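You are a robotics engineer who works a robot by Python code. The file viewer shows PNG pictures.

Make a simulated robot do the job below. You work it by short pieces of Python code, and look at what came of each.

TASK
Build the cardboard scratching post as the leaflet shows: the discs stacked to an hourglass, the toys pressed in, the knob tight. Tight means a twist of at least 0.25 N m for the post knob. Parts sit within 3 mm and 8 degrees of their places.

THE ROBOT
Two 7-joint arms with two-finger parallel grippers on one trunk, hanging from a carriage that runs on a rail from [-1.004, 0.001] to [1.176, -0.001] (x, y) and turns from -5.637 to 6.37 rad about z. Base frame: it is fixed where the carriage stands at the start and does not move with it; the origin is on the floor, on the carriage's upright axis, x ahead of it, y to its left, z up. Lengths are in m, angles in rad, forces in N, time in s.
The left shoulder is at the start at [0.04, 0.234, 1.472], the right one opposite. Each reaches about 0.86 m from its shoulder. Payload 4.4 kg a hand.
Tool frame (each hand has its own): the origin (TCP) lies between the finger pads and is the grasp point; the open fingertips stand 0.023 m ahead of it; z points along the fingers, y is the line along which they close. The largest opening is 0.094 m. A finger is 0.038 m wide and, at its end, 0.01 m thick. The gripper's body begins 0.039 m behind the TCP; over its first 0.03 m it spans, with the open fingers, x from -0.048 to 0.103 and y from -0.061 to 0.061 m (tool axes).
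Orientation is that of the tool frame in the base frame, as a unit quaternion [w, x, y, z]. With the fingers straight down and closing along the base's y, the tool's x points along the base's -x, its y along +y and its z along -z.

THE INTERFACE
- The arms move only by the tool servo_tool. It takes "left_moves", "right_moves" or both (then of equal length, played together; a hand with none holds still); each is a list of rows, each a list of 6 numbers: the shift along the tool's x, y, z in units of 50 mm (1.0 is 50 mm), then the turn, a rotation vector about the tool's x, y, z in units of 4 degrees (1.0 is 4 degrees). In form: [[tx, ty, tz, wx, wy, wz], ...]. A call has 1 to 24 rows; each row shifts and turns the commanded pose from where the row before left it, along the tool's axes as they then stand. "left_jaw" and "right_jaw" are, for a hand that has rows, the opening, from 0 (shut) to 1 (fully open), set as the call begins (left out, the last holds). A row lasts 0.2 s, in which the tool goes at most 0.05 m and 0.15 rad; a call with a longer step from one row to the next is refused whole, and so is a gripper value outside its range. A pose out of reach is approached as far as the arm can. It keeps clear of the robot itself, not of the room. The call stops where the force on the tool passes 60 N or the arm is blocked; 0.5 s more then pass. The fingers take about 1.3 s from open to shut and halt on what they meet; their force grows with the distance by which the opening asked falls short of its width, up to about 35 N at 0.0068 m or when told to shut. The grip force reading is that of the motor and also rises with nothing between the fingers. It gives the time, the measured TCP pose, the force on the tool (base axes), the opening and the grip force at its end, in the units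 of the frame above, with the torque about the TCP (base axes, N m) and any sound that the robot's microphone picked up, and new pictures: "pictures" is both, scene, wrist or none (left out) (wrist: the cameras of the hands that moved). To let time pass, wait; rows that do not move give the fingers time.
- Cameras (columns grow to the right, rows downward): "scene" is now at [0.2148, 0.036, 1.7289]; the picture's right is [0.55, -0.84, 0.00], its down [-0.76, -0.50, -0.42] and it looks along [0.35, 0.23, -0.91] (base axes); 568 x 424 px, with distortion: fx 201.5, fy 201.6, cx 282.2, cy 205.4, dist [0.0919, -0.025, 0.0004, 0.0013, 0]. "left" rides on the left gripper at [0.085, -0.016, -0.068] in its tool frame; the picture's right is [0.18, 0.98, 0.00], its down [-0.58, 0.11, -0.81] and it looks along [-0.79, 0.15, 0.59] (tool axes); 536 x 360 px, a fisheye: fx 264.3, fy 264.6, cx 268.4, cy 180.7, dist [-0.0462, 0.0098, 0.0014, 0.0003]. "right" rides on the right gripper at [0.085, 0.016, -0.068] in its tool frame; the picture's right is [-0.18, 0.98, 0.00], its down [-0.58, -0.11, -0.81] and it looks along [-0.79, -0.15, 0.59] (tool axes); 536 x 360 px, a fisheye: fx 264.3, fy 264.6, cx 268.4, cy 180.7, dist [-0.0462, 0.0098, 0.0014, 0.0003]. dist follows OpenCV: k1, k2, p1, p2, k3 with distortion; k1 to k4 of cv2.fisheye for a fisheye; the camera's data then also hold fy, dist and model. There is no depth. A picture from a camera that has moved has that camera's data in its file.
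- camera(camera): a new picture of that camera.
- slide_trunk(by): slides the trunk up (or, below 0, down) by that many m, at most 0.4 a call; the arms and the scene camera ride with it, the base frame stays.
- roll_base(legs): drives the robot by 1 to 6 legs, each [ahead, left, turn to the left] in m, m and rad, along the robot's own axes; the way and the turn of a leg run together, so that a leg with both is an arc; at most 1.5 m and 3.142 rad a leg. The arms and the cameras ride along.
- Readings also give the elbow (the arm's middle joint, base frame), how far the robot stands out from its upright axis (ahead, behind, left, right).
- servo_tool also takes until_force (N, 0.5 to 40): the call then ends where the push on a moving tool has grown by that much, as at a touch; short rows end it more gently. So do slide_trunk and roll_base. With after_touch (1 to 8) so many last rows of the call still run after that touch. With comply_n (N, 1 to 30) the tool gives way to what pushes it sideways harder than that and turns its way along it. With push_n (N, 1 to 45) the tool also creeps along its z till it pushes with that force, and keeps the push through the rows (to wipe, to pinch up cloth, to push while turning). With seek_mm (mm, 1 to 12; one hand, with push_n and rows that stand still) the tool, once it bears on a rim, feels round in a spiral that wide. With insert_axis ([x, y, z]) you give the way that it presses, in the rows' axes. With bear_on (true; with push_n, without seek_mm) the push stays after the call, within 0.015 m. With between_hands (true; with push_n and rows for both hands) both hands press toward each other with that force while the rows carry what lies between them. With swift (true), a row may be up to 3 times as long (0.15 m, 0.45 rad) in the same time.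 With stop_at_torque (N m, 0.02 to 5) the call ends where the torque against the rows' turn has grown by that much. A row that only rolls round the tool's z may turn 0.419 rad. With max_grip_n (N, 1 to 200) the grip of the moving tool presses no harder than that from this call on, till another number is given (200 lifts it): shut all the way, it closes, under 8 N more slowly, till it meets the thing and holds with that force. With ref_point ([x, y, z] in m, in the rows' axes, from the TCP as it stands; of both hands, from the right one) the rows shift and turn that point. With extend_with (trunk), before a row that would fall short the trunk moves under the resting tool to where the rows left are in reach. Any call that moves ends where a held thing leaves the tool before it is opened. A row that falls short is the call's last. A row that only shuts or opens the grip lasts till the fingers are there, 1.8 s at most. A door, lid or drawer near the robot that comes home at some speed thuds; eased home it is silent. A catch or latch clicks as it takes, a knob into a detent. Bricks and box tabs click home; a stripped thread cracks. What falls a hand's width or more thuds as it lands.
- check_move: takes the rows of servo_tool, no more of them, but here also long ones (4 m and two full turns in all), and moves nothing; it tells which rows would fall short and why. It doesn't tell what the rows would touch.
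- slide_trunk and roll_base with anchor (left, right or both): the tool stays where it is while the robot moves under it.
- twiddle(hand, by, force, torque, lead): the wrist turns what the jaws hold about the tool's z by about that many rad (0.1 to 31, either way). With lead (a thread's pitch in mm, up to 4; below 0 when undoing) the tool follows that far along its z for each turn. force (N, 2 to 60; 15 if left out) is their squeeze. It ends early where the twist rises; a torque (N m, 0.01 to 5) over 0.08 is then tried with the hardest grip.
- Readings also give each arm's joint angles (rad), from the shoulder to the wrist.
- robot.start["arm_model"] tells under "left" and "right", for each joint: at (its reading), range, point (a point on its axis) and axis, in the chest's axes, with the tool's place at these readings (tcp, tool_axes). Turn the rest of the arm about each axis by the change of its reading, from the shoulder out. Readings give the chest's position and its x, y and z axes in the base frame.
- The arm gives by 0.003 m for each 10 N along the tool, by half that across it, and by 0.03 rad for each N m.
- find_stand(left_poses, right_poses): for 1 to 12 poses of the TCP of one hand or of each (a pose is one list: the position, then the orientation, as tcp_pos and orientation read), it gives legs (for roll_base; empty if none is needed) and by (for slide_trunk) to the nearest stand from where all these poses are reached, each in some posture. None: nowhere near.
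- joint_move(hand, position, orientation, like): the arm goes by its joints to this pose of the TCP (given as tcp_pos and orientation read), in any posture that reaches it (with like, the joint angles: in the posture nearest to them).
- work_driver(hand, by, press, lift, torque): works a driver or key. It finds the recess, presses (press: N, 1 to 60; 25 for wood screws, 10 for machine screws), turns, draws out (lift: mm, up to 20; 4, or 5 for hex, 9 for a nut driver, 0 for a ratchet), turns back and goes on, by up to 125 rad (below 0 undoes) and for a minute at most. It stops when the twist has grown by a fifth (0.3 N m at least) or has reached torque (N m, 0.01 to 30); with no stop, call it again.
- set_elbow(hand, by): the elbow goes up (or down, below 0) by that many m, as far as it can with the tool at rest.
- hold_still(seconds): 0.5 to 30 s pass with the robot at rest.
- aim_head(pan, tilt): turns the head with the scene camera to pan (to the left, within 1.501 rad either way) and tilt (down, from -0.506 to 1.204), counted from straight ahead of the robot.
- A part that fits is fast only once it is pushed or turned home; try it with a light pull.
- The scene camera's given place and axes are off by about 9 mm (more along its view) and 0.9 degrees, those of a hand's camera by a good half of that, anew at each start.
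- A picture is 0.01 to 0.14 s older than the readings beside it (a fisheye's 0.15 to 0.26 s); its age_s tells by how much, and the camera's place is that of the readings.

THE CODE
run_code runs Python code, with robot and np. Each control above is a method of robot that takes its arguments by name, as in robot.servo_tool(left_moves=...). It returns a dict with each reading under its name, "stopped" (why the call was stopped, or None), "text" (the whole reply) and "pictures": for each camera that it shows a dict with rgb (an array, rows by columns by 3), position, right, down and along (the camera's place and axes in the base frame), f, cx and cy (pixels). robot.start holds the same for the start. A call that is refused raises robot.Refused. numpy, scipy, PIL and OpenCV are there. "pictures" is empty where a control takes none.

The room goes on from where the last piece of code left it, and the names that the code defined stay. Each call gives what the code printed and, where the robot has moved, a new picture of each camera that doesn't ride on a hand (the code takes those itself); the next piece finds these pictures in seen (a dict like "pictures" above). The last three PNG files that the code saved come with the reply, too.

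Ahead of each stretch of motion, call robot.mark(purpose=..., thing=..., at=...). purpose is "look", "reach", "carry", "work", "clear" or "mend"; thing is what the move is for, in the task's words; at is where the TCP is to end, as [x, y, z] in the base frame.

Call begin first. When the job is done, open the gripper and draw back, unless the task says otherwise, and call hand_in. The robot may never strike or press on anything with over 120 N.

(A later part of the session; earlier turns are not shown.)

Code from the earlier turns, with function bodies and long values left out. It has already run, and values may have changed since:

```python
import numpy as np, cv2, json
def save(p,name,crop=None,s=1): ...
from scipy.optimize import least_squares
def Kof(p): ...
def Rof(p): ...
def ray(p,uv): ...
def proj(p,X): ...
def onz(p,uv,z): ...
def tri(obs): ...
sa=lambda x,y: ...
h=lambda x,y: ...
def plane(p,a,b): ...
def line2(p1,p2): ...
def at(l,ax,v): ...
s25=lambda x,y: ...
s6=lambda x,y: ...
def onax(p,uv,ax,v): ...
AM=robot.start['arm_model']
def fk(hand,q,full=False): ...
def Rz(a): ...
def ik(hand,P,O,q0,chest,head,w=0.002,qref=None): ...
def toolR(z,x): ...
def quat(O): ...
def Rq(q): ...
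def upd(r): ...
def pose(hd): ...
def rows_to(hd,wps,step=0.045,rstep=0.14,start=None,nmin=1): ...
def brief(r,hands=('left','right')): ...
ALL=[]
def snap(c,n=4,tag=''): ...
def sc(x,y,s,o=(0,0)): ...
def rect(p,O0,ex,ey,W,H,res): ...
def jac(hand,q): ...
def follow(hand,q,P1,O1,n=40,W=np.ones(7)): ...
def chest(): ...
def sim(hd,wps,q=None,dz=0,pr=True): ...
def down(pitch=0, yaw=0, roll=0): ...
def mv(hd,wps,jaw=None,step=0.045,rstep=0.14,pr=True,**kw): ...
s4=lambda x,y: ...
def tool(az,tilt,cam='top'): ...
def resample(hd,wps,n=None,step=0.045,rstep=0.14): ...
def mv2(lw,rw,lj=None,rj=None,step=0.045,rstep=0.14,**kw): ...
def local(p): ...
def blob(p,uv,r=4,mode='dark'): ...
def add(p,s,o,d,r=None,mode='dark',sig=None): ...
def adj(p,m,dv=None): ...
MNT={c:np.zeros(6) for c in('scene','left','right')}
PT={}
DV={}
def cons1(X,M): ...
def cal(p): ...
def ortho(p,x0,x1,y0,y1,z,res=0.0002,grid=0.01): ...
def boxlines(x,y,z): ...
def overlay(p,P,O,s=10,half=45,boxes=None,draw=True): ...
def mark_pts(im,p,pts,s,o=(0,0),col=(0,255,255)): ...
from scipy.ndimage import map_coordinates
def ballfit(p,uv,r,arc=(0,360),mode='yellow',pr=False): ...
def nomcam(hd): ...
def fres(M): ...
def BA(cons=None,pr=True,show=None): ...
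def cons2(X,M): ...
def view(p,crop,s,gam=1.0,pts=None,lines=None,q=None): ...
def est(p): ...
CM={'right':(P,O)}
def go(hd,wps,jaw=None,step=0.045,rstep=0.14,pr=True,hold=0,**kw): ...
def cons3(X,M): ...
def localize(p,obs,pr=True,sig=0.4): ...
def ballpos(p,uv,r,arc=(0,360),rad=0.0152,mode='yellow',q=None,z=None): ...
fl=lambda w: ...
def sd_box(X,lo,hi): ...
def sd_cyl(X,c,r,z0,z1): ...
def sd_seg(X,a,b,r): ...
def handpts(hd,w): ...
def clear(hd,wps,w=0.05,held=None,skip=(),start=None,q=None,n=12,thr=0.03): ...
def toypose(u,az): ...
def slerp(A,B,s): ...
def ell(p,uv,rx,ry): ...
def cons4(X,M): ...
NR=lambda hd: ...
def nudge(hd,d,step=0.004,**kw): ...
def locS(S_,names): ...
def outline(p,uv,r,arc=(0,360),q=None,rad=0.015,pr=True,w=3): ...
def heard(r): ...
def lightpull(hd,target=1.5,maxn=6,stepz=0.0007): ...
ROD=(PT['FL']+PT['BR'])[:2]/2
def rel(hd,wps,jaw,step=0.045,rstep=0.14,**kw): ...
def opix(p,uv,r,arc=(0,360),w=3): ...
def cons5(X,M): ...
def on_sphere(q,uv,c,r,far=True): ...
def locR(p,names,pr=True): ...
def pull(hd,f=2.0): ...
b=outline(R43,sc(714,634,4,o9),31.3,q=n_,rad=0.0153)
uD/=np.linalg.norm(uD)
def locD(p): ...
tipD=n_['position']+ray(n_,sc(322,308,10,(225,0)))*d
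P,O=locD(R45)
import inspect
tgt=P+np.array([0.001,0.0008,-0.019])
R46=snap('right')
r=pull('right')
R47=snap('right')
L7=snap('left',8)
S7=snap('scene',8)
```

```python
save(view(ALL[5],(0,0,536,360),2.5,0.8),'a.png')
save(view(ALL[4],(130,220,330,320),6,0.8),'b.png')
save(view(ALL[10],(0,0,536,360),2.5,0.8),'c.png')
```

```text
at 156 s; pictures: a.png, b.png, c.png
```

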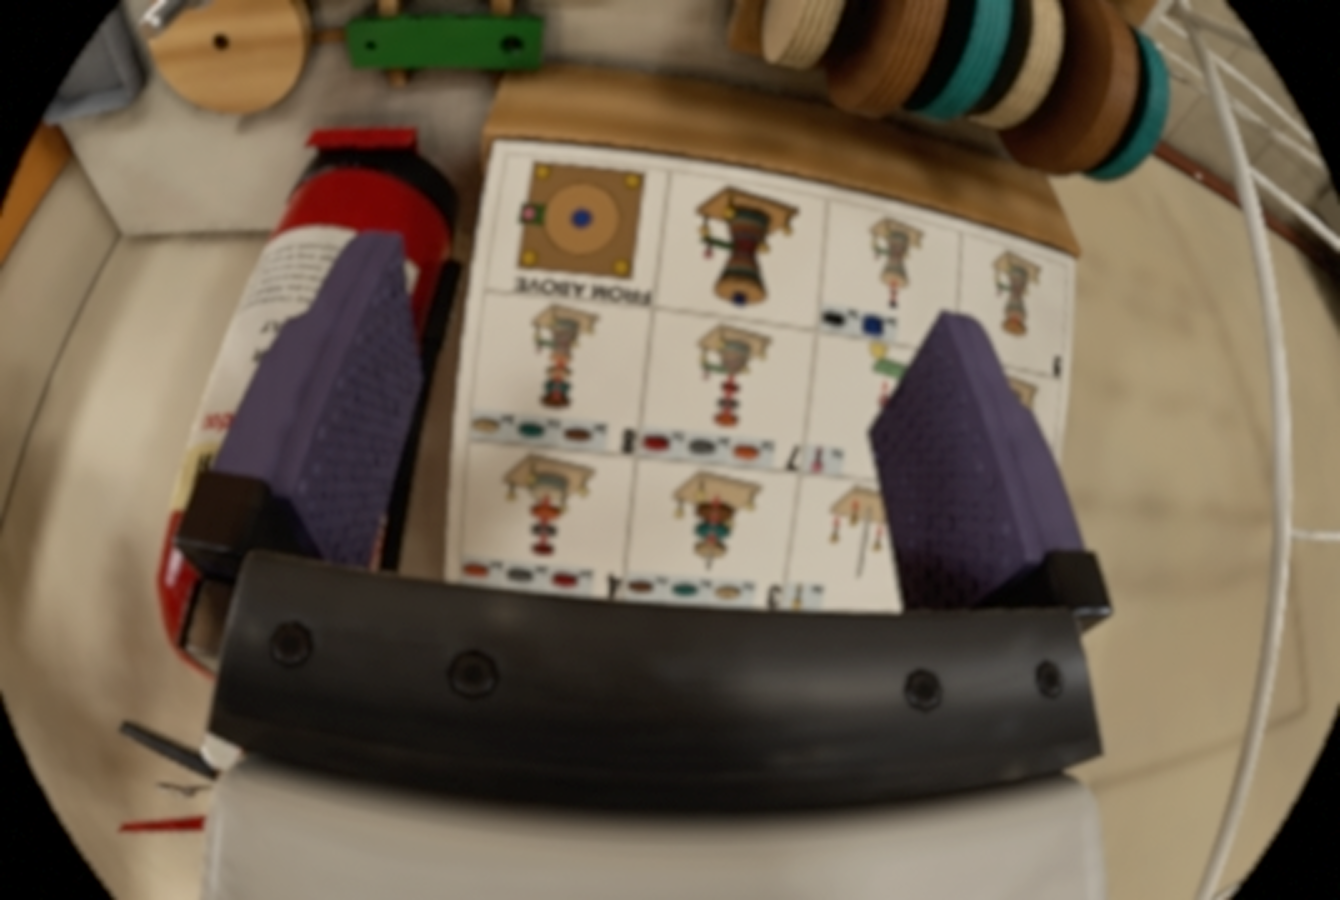

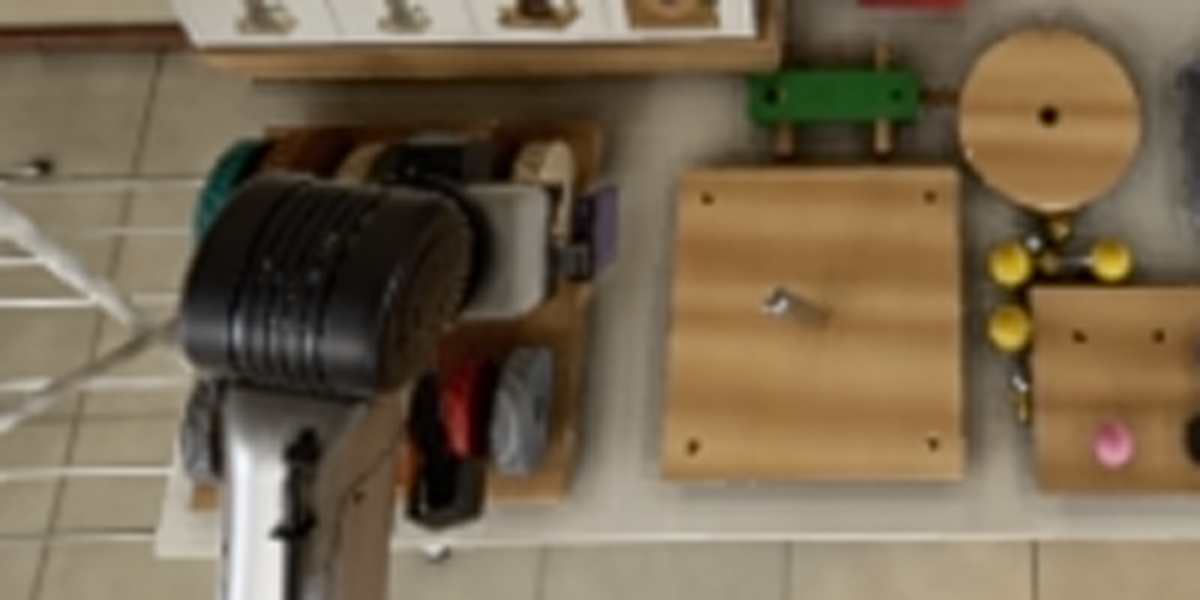

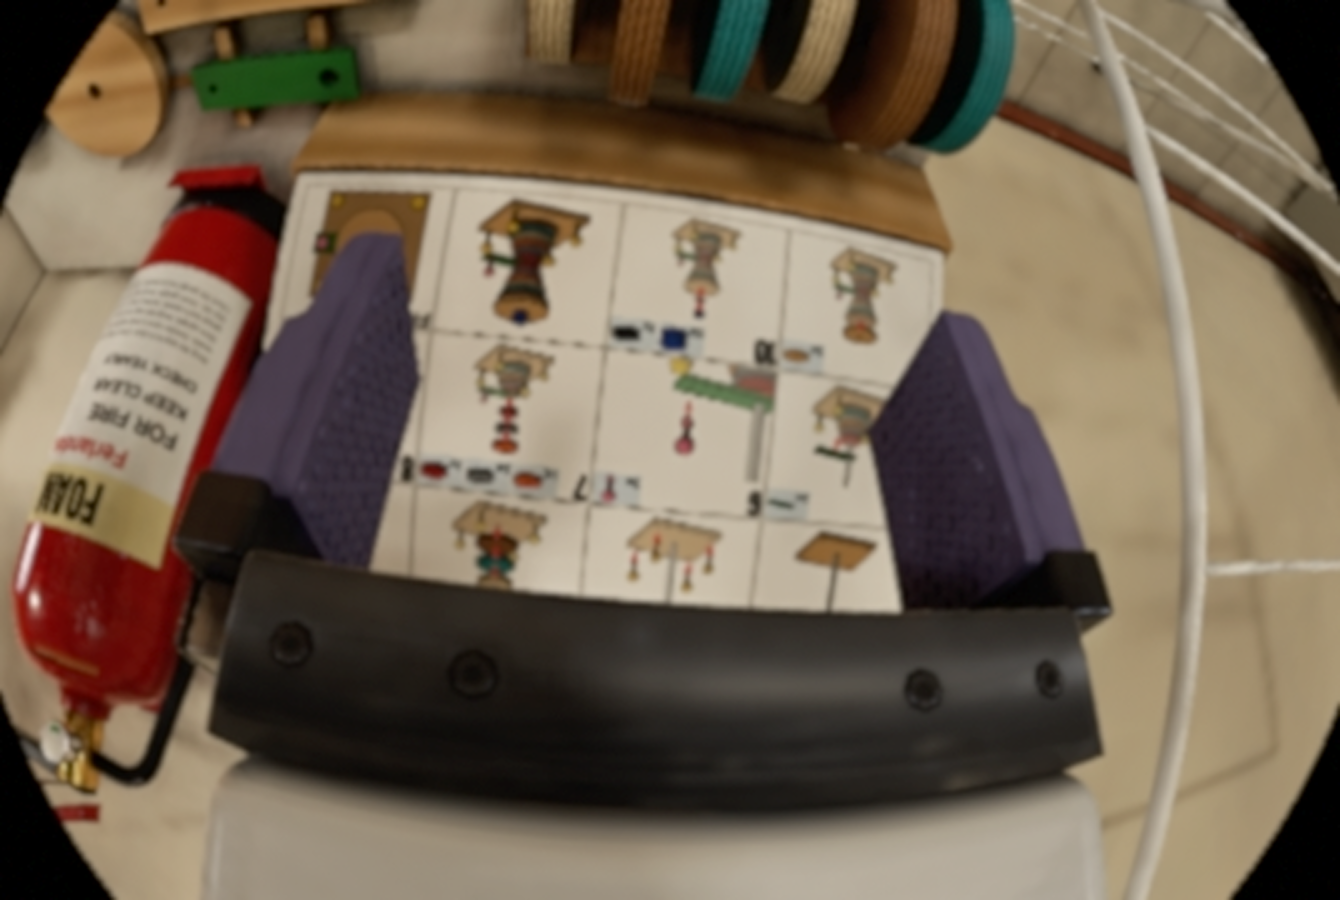

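```python
save(view(ALL[27],(0,0,536,360),2.5,0.8),'a.png')
save(view(ALL[33],(0,0,536,360),2.5,0.8),'b.png')
save(view(ALL[41],(0,0,536,360),2.5,0.8),'c.png')
```

```text
at 156 s; pictures: a.png, b.png, c.png
```

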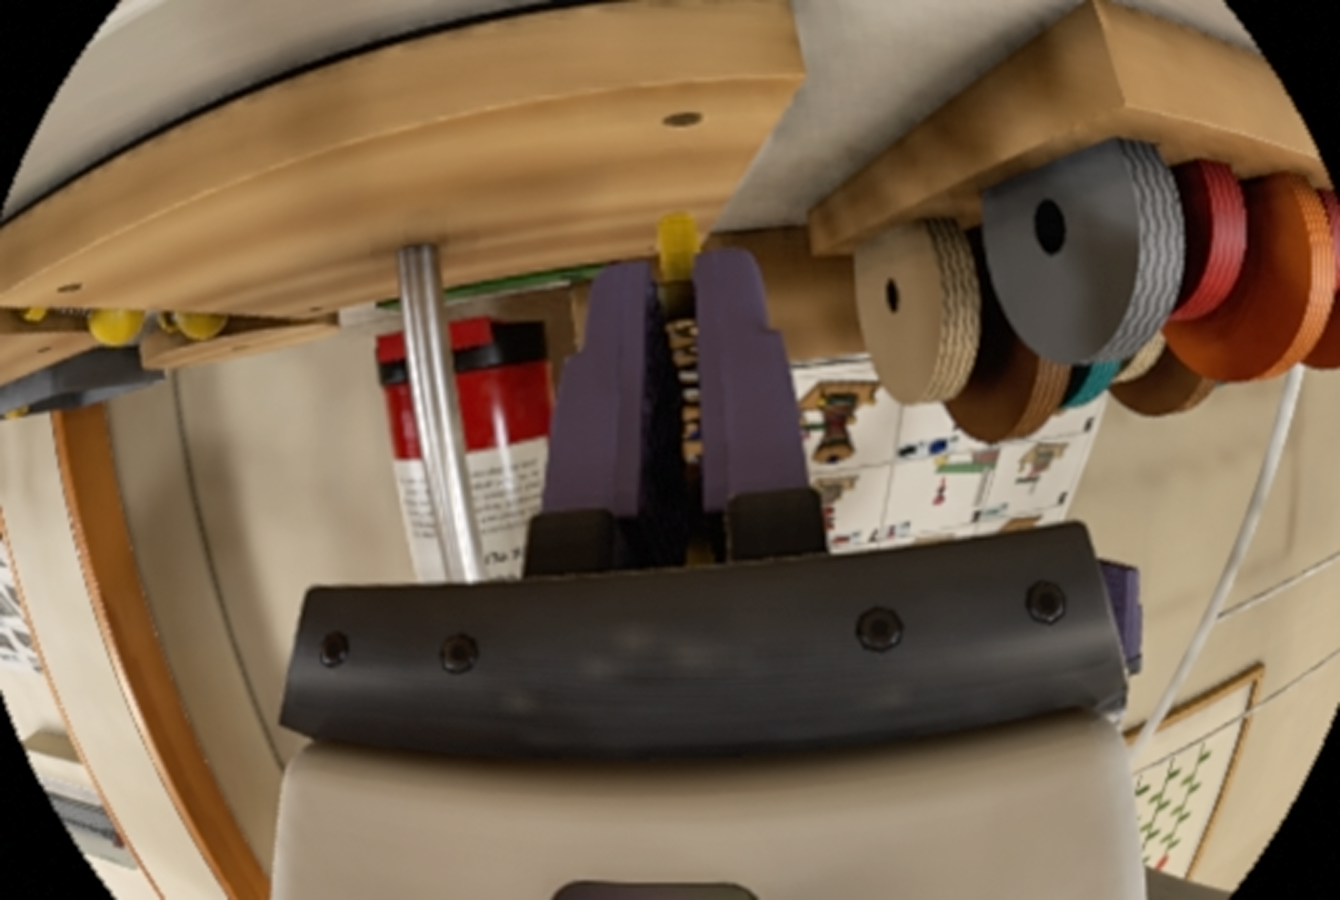

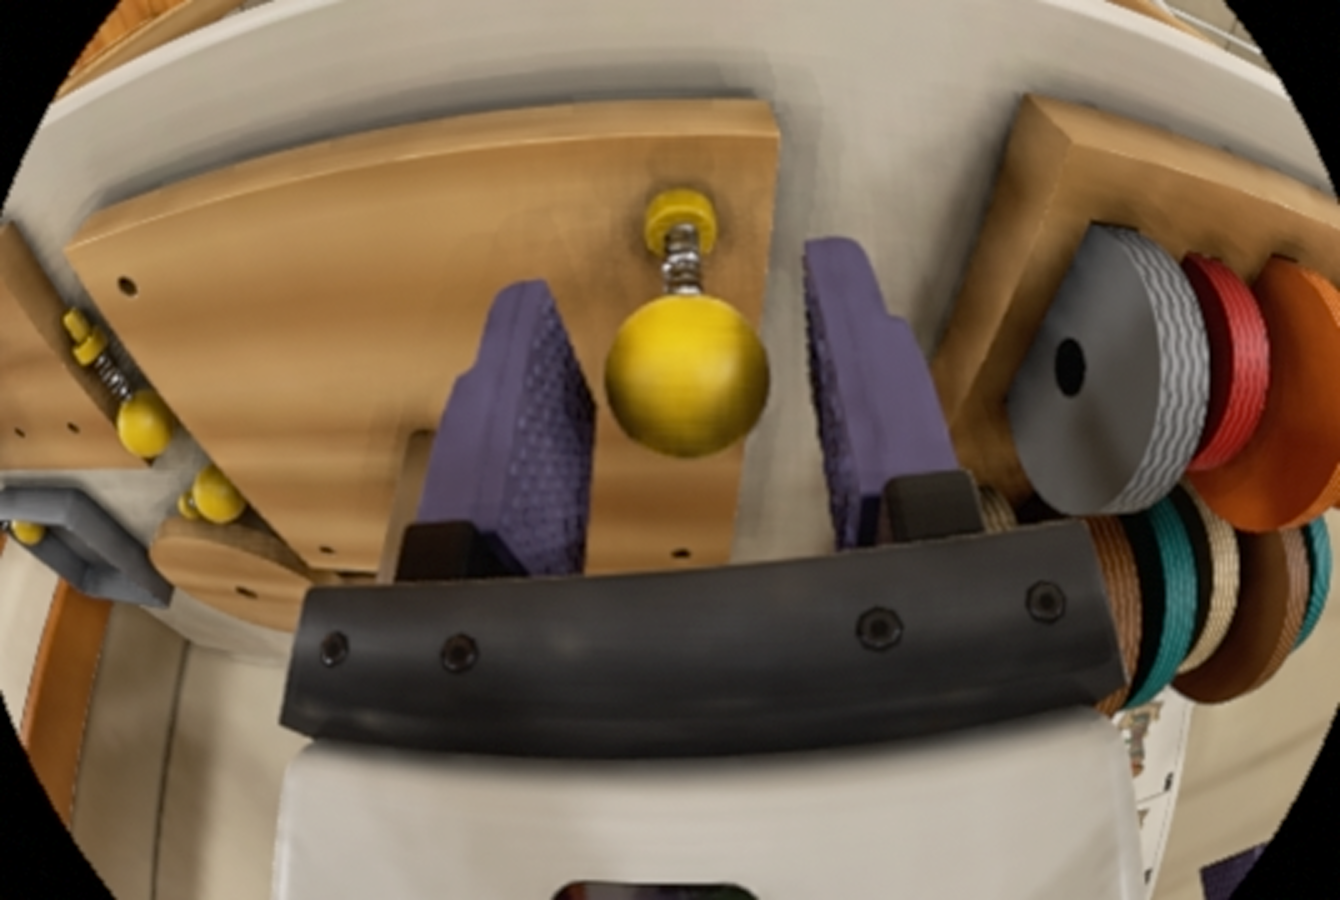

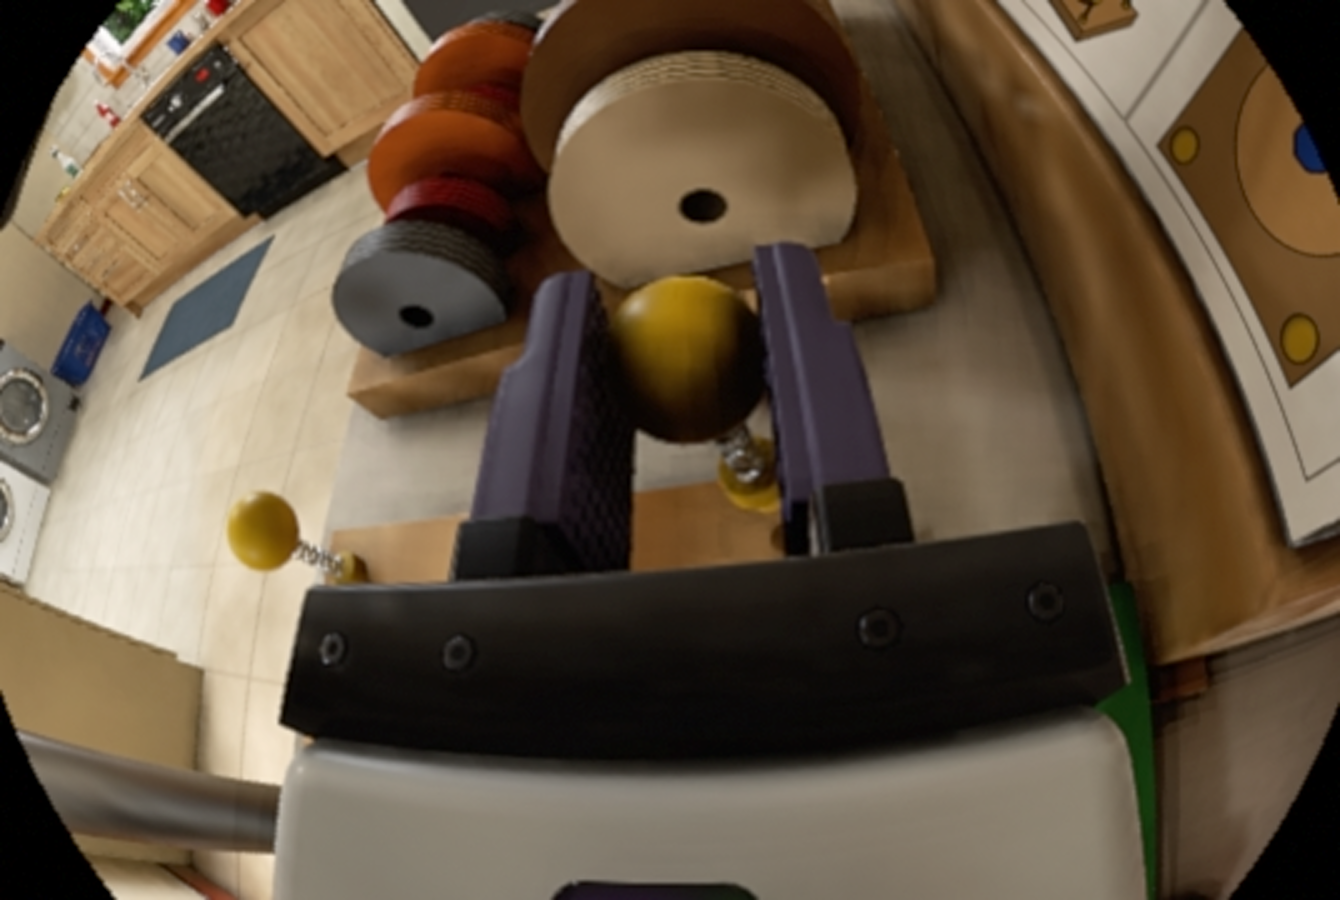

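```python
q=cal(ALL[41])
def sp(x,y,s=2.5): return np.array([(x+.5)/s-.5,(y+.5)/s-.5])
for nm,pts in dict(cream=[(549,195),(560,140),(600,105),(700,82),(780,90),(830,130),(857,195),(580,262)],grey=[(333,297),(345,265),(400,247),(470,265),(503,310),(355,340)]).items():
    X=np.array([plane(q,sp(*u),np.array([0.677,0,0]),np.array([1,0,0.])) if False else (lambda d:q['position']+d*(0.677-q['position'][0])/d[0])(ray(q,sp(*u))) for u in pts])
    s=least_squares(lambda c:np.linalg.norm(X[:,1:]-c[:2],axis=1)-c[2],[X[:,1].mean(),0.78,0.05]); print(nm,s.x,np.round(s.fun*1000,1))
```

```text
cream [0.3295 0.7872 0.0495] [-0.6  1.4  0.5 -1.7  0.8 -0.4  0.5 -0.3]
grey [0.2075 0.7794 0.0376] [-1.2 -0.2  0.3  1.1 -1.1  1.1]
at 156 s; pictures: none, as the robot has not moved
```

```python
Z0=0.738
DS={}
for i,(n,R_) in enumerate([('cream1',.05),('brown1',.063),('teal1',.056),('cream2',.05),('brown2',.063),('teal2',.056)]): DS[n]=np.array([0.667-0.046*i,0.3294,Z0+R_,R_,0.02,0,0])
for i,(n,R_) in enumerate([('grey1',.04),('red1',.035),('orange1',.046),('red2',.035),('orange2',.046),('grey2',.04)]): DS[n]=np.array([0.667-0.046*i,0.2054,Z0+R_,R_,0.02,0,0])
RACKZ=0.757
def dframe(d):
    a=np.array([1,d[5],d[6]]); a/=np.linalg.norm(a); u=np.cross([0,0,1.],a); u/=np.linalg.norm(u); return a,u,np.cross(a,u)
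def dcirc(d,side,th,R_=None):
    a,u,v=dframe(d); R_=R_ or d[3]; th=np.atleast_1d(th)
    return d[:3]+a*side*d[4]/2+R_*(np.cos(th)[:,None]*u+np.sin(th)[:,None]*v)
def hidden(C,X,discs,eps=0.0006):
    """True where the segment from X to camera C passes a disc"""
    D=C-X; L=np.linalg.norm(D,axis=1); D=D/L[:,None]; h=np.zeros(len(X),bool)
    for d in discs:
        a,_,_=dframe(d); o=X-d[:3]; oa=o@a; da=D@a; da=np.where(np.abs(da)<1e-9,1e-9,da)
        t1=(-d[4]/2+eps-oa)/da; t2=(d[4]/2-eps-oa)/da; lo=np.minimum(t1,t2); hi=np.maximum(t1,t2)
        op=o-oa[:,None]*a; dp=D-da[:,None]*a; A=(dp*dp).sum(1); B=(op*dp).sum(1); Cc=(op*op).sum(1)-(d[3]-eps)**2; disc=B*B-A*Cc; ok=disc>0; s=np.sqrt(np.maximum(disc,0))
        lo=np.maximum.reduce([lo,(-B-s)/A,np.zeros(len(X))]); hi=np.minimum.reduce([hi,(-B+s)/A,L]); h|=ok&(hi>lo)
    return h
def dvis(q,n,side,names=None,dth=4):
    th=np.radians(np.arange(-60,241,dth)); X=dcirc(DS[n],side,th); ok=(X[:,2]>RACKZ+0.002)&~hidden(q['position'],X,[DS[m] for m in (names or DS)])
    return th[ok],X[ok]
def dview(p,crop,s,gam=0.7,names=None):
    q=cal(p); return view(p,crop,s,gam,lines=[X for n in (names or DS) for sd in(-1,1) for X in [dvis(q,n,sd,names)[1]] if len(X)>1])
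print(ALL[43]['id'] in DV)
save(dview(ALL[45],(160,0,480,150),4),'a.png'); save(dview(ALL[27],(320,40,536,200),5),'b.png'); save(dview(ALL[58],(130,220,250,320),9),'c.png')
```

```text
True
at 156 s; pictures: a.png, b.png, c.png
```

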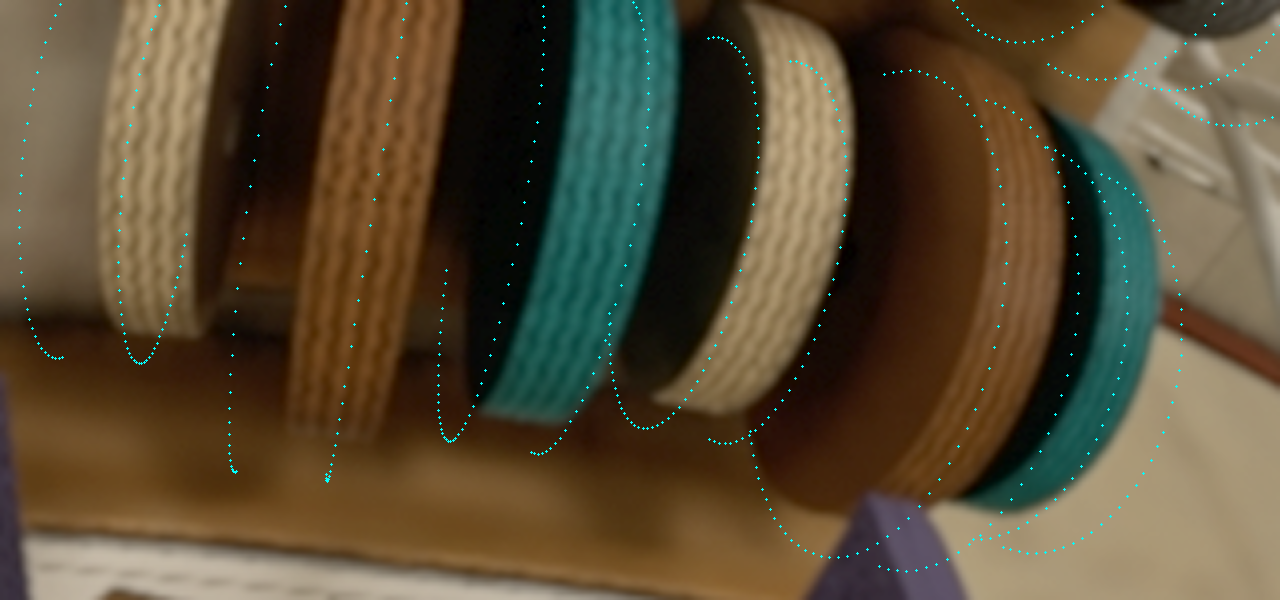

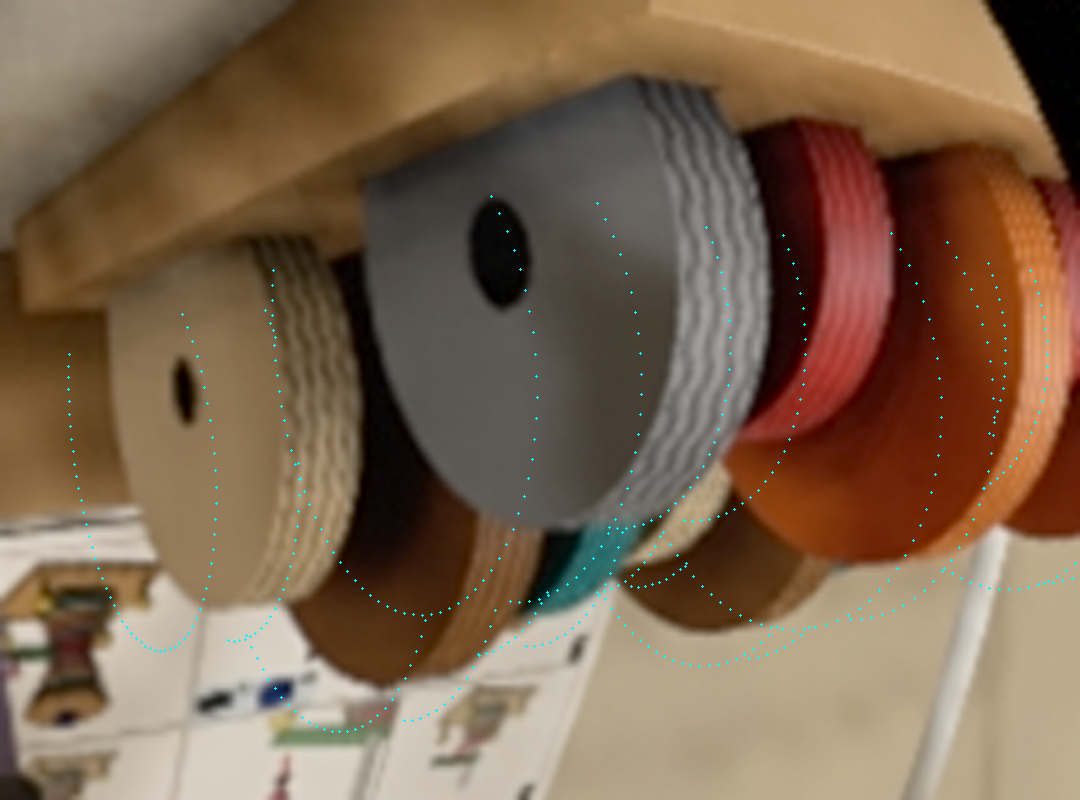

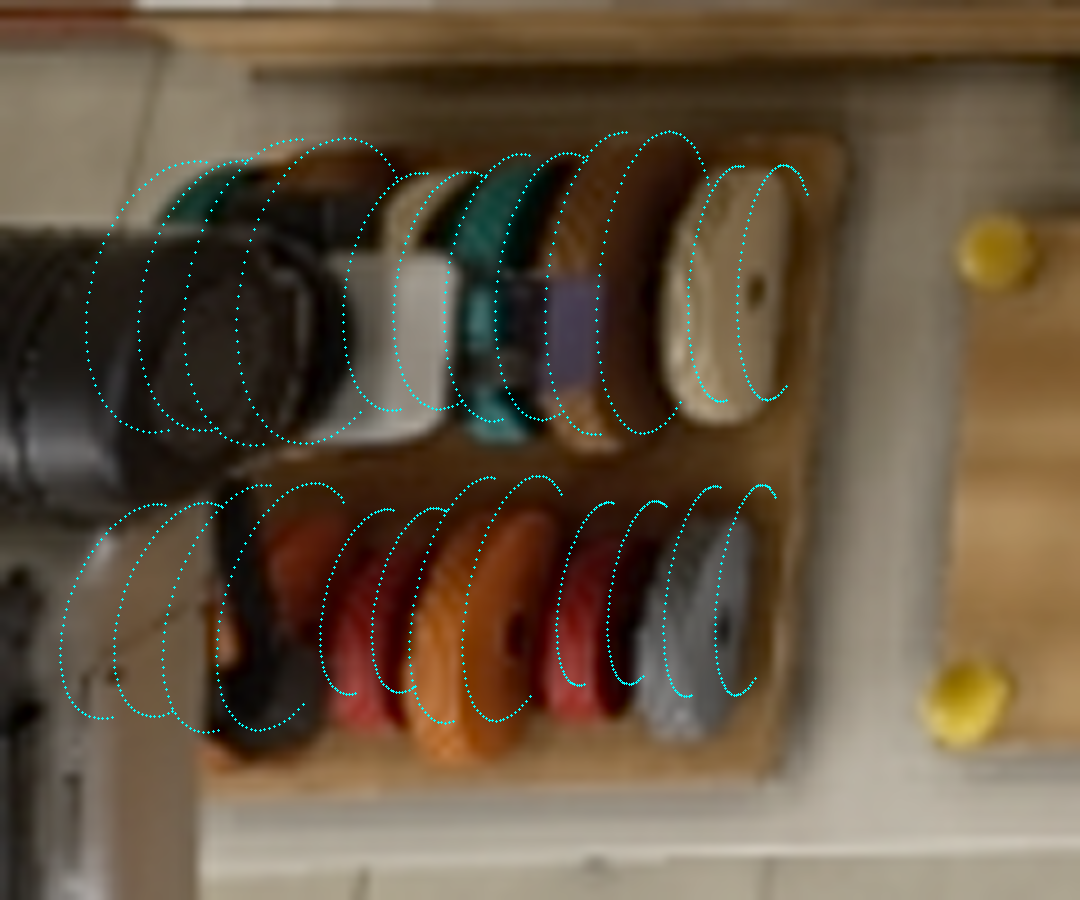

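```python
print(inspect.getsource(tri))
def tri2(obs):
    A=np.zeros((3,3)); bb=np.zeros(3)
    for p,uv in obs:
        q=cal(p); d=ray(q,uv); M=np.eye(3)-np.outer(d,d); A+=M; bb+=M@q['position']
    X=np.linalg.solve(A,bb); print('tri',X,[np.round(proj(cal(p),X)-uv,1) for p,uv in obs]); return X
ch=tri2([(ALL[41],sp(703,205)),(ALL[27],sp(893,295)),(R47,sp(929,221,2)),(ALL[58],np.array([130,220])+sp(755,290,9))])
gh=tri2([(ALL[41],sp(416,316)),(ALL[27],sp(1049,226)),(ALL[33],sp(1069,367)),(ALL[58],np.array([130,220])+sp(724,628,9))])
q=cal(ALL[41])
for nm,x,pts in [('cream',ch[0],[(549,195),(560,140),(600,105),(700,82),(780,90),(830,130),(857,195),(580,262)]),('grey',gh[0],[(333,297),(345,265),(400,247),(470,265),(503,310),(355,340)])]:
    X=np.array([onax(q,sp(*u),0,x) for u in pts])
    s=least_squares(lambda c:np.linalg.norm(X[:,1:]-c[:2],axis=1)-c[2],[X[:,1].mean(),0.78,0.05]); print(nm,s.x,np.round(s.fun*1000,1))
c1=tri2([(ALL[27],sp(1122,103)),(ALL[33],sp(1073,141)),(ALL[41],sp(349,393))]); c2=tri2([(ALL[27],sp(1095,0)),(ALL[33],sp(1030,95)),(ALL[41],sp(381,417))]); c3=tri2([(ALL[27],sp(810,213)),(ALL[41],sp(933,258))])
```

```text
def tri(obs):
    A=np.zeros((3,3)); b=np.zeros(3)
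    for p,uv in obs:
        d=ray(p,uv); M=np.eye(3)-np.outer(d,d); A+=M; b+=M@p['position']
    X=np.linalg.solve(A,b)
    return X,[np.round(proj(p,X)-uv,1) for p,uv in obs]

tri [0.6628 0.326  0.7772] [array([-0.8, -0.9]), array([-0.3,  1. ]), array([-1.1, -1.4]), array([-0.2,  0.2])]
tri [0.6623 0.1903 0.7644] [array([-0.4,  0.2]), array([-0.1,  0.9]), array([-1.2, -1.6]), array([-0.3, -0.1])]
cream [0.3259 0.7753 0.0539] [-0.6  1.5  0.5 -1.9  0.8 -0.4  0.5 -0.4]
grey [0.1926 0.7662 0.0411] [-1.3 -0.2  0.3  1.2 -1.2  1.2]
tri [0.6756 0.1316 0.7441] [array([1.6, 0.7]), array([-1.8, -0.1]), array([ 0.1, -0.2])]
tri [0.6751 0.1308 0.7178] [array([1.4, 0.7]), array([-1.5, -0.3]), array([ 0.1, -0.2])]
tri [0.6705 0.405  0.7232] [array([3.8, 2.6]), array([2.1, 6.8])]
at 156 s; pictures: none, as the robot has not moved
```

```python
Z0=0.722; RACKZ=0.7445; PT['CH']=ch; PT['GH']=gh; PT['kFR']=c1
RAD=dict(brown=.067,teal=.061,cream=.055,orange=.049,grey=.0425,red=.036)
BK=['cream1','brown1','teal1','cream2','brown2','teal2']; FRN=['grey1','red1','orange1','red2','orange2','grey2']
for i,n in enumerate(BK): DS[n]=np.array([0.6527-0.042*i,0.326,Z0+RAD[n[:-1]],RAD[n[:-1]],0.02,0,0])
for i,n in enumerate(FRN): DS[n]=np.array([0.6523-0.042*i,0.1903,Z0+RAD[n[:-1]],RAD[n[:-1]],0.02,0,0])
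save(dview(ALL[45],(160,0,480,150),4),'a.png'); save(dview(ALL[33],(360,60,536,300),4),'b.png'); save(dview(ALL[41],(120,0,380,170),4),'c.png')
```

```text
at 156 s; pictures: a.png, b.png, c.png
```

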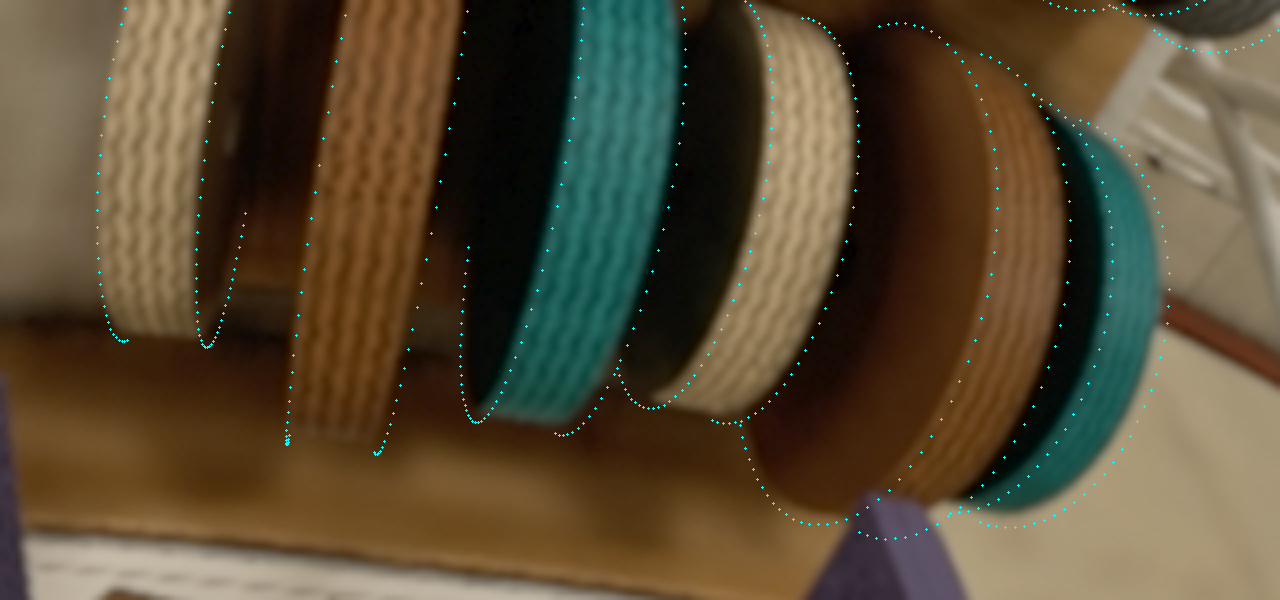

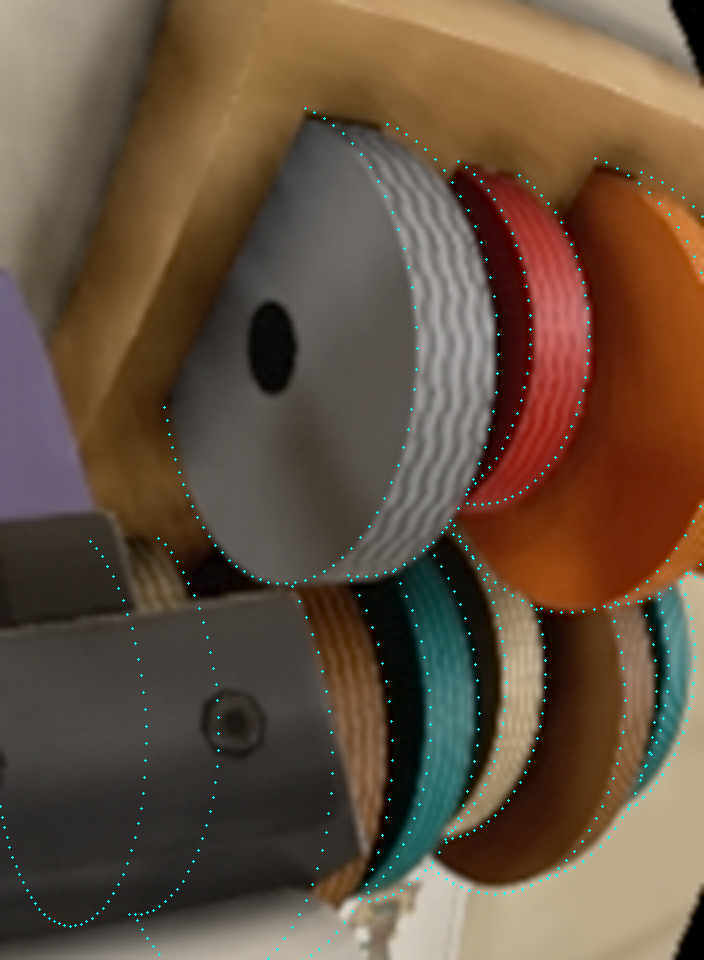

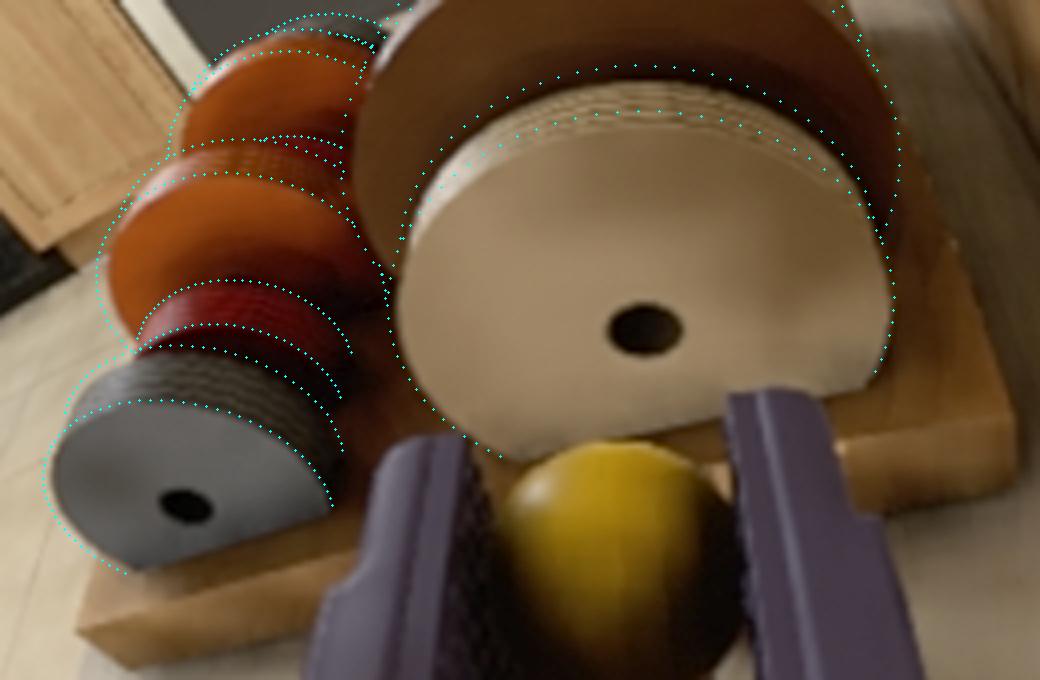

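```python
def edgeobs(p,names,w=3,allnames=None,maskf=None,thr=0.5,dth=4):
    q=cal(p); im=np.sqrt(np.clip(p['rgb'].astype(float),1,None)); out=[]; H,W_=im.shape[:2]
    for n in names:
        for sd in(-1,1):
            th,X=dvis(q,n,sd,allnames,dth)
            if len(th)<2: continue
            uv=proj(q,X); uv2=proj(q,dcirc(DS[n],sd,th+0.01)); t=uv2-uv; t/=np.linalg.norm(t,axis=1)[:,None]; nn=np.c_[-t[:,1],t[:,0]]
            for i in range(len(th)):
                u=uv[i]
                if u[0]<w+2 or u[1]<w+2 or u[0]>W_-w-3 or u[1]>H-w-3 or (p['cam']!='scene' and np.hypot(u[0]-268,u[1]-181)>278) or (maskf and maskf(u)): continue
                s=np.arange(-w-.75,w+.76,0.15); v=0
                for k in(-1.2,0,1.2): v=v+np.array([map_coordinates(im[...,c],[u[1]+s*nn[i,1]+k*t[i,1],u[0]+s*nn[i,0]+k*t[i,0]],order=1) for c in range(3)])/3
                d=np.linalg.norm(v[:,10:]-v[:,:-10],axis=0); j=np.argmax(d)
                if d[j]>thr and 0<j<len(d)-1: out.append((n,sd,th[i],u+s[j+5]*nn[i],nn[i]))
    return out
def eres(q,ob,D=None):
    D=D or DS; out=np.zeros(len(ob)); keys={}
    for i,o in enumerate(ob): keys.setdefault((o[0],o[1]),[]).append(i)
    for (n,sd),ii in keys.items():
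        th=np.array([ob[i][2] for i in ii]); uv=np.array([ob[i][3] for i in ii]); nn=np.array([ob[i][4] for i in ii])
        out[ii]=((proj(q,dcirc(D[n],sd,th))-uv)*nn).sum(1)
    return out
cols=['brown','teal','cream','orange','grey','red']
def setD(x):
    for row,x0,y0 in((BK,x[8],x[11]),(FRN,x[9],x[12])):
        for i,n in enumerate(row): R_=x[cols.index(n[:-1])]; DS[n]=np.array([x0-x[10]*i,y0+x[13]*i,x[6]+R_,R_,x[7],0,0])
xD=np.array([.0655,.0595,.0535,.0475,.0415,.0355,.722,.02,.6527,.6523,.042,.326,.1903,0]); setD(xD)
use=[(ALL[45],lambda u:u[1]>118 and u[0]>360),(ALL[27],None),(ALL[33],lambda u:u[1]>200 and u[0]<465),(ALL[41],lambda u:u[1]>95 and u[0]>200),(ALL[10],None),(ALL[5],None),(ALL[58],lambda u:u[0]<165 and u[1]>240 or (u[0]<198 and 240<u[1]<272))]
DV0={p['id']:DV[p['id']].copy() for p,_ in use}
for it,w in enumerate((3,2,1.5)):
    EO=[edgeobs(p,list(DS),w,maskf=m) for p,m in use]
    def f(x):
        setD(x[:14]); o=[]
        for k,(p,_) in enumerate(use):
            dv=x[14+6*k:20+6*k]; o+=[eres(adj(p,MNT[p['cam']],DV0[p['id']]+dv),EO[k])/0.8,dv/np.array([.0004]*3+[.002]*3)]
        return np.concatenate(o)
    x0=np.r_[xD,np.concatenate([DV[p['id']]-DV0[p['id']] for p,_ in use])]
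    s=least_squares(f,x0,loss='soft_l1',f_scale=0.6,x_scale=0.001); xD=s.x[:14]; setD(xD)
    for k,(p,_) in enumerate(use): DV[p['id']]=DV0[p['id']]+s.x[14+6*k:20+6*k]
    print(np.round(xD*1000,1),[len(e) for e in EO],np.median(np.abs(s.fun)))
print(np.round(s.x[14:].reshape(-1,6)*1000,1))
save(dview(ALL[45],(160,0,480,150),4),'a.png'); save(dview(ALL[58],(130,220,250,320),9),'b.png'); save(dview(ALL[41],(120,0,380,170),4),'c.png')
```

```text
[ 64.8  58.4  53.   46.8  40.9  34.7 723.9  19.6 654.  653.9  42.  324.2 189.1   0.1] [431, 420, 349, 445, 316, 376, 621] 0.41313921762244243
[ 64.7  58.3  53.   46.8  40.9  34.8 723.8  19.6 654.1 654.   42.  324.3 189.1   0.1] [432, 410, 366, 429, 308, 382, 610] 0.371424621103775
[ 64.7  58.3  53.   46.8  40.9  34.8 723.7  19.6 654.  653.9  42.1 324.4 189.3   0.1] [429, 408, 364, 429, 306, 387, 616] 0.3677403442992985
[[ 0.4  0.1  0.4 -2.1  0.2 -1.4]
 [-0.   0.3  0.   0.9 -0.1 -0.1]
 [ 0.6 -1.4 -3.6 11.3 -0.1 -0.1]
 [-1.  -0.   0.  -0.3  0.6 11.1]
 [-0.3  0.1 -0.   1.3  0.4  1.5]
 [ 0.  -0.1  0.  -1.1  5.9 -2.9]
 [ 0.  -0.   0.  -2.1  0.5 -0.5]]
at 156 s; pictures: a.png, b.png, c.png
```

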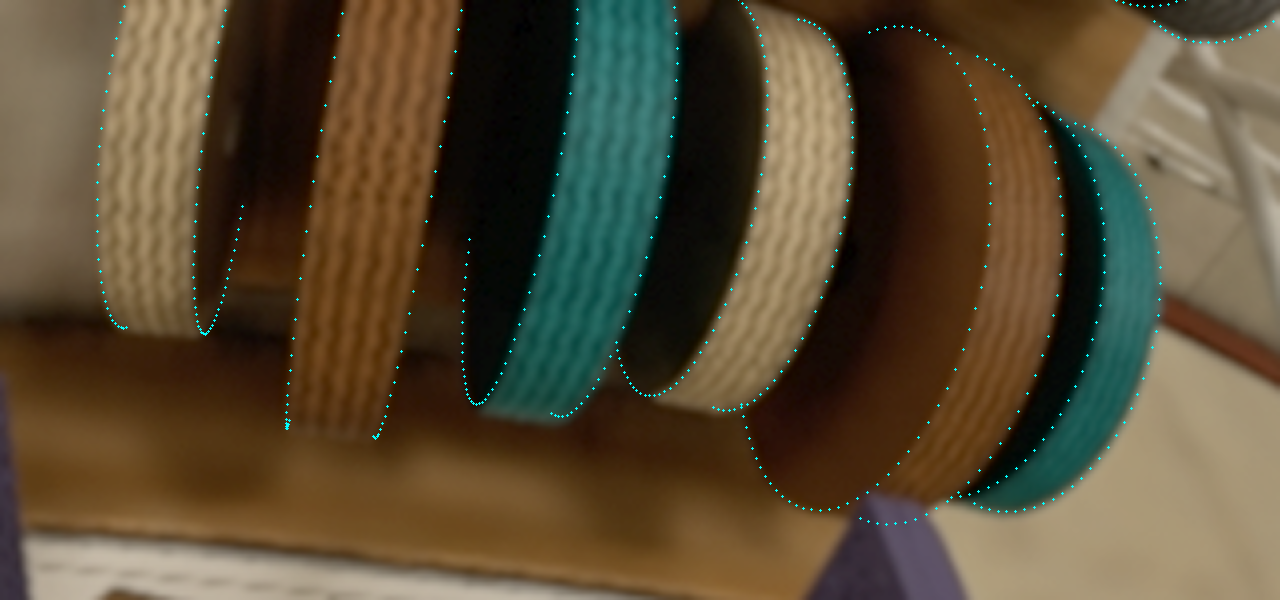

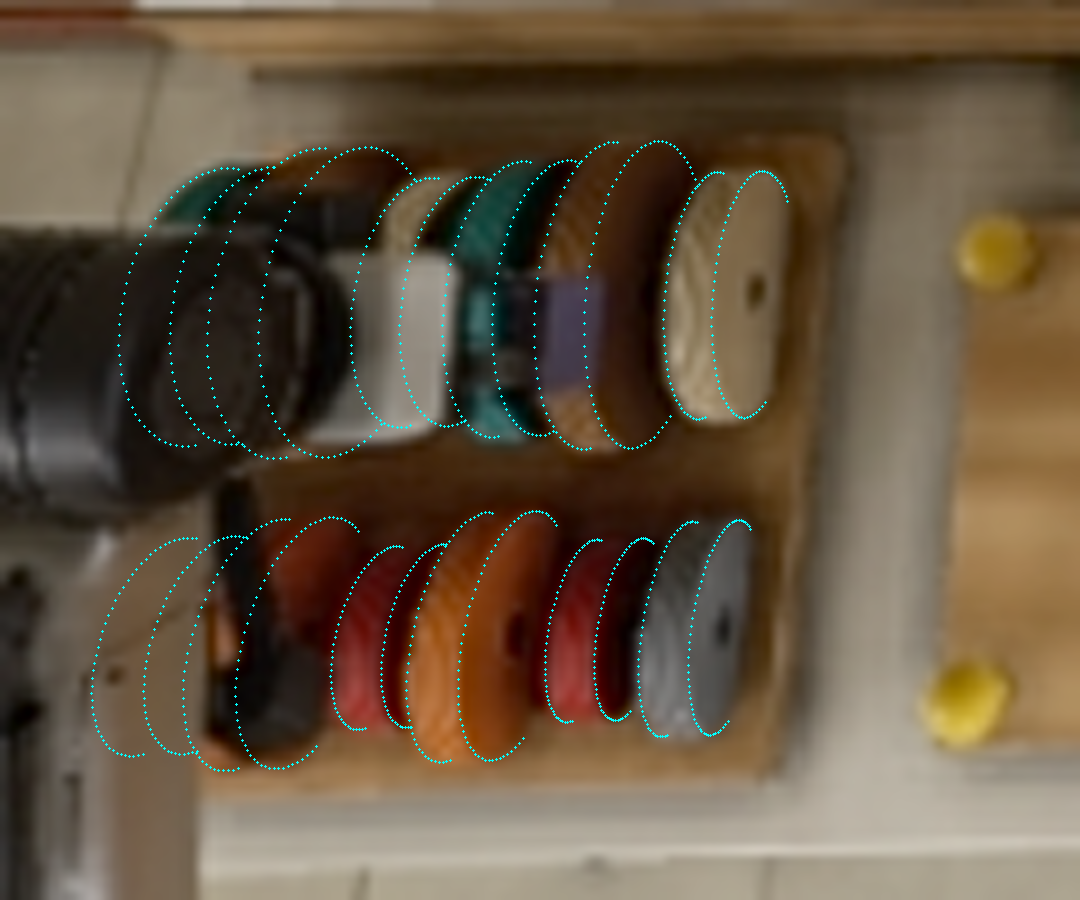

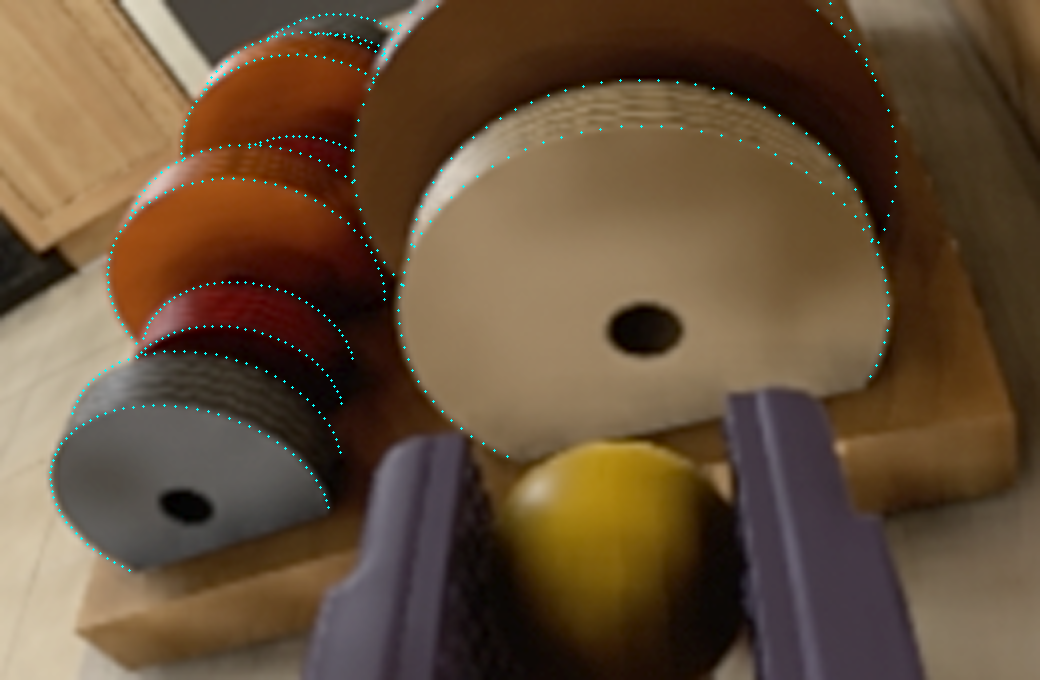

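```python
xD[:6]=[.065,.059,.053,.047,.041,.035]; xD[7]=0.02; xD[6]=0.7233; setD(xD)
print(ROD, AM['left']['range'])
rod=[[0.8597,0.2493,z] for z in np.arange(0.74,1.06,0.01)]
ims=[]
for i in (74,25,15,9,12,6,48,63):
    p=ALL[i]; uv=proj(cal(p),np.array([0.8597,0.2493,1.02])); print(i,uv)
for i in (5,3,7,10): print(i,proj(cal(ALL[i]),np.array([0.8597,0.2493,1.02])))
save(view(ALL[74],(0,0,536,360),2,0.8,lines=[rod]),'a.png'); save(view(S7,(235,250,285,290),16,0.8,lines=[rod]),'b.png');  save(view(ALL[5],(30,0,130,60),8,0.8,lines=[rod]),'c.png')
```

```text
[0.8595 0.2491] [[-1.15192, 2.96706], [-0.40143, 2.56563], [-2.56563, 2.56563], [0.03491, 2.51327], [-2.86234, 2.86234], [-2.00713, 2.00713], [-3.00197, 3.00197]]
74 [372.5382 323.0912]
25 [-498.263  -690.6539]
15 [-229.3117 -589.4781]
9 [ 186.5596 -133.9817]
12 [  96.3049 -277.1414]
6 [599.1257  50.7569]
48 [1084.1541  676.1932]
63 [607.4643 436.4826]
5 [43.9413 27.7815]
3 [281.2574 117.7811]
7 [-290.1113   -0.7009]
10 [-58.205  63.049]
at 156 s; pictures: a.png, b.png, c.png
```

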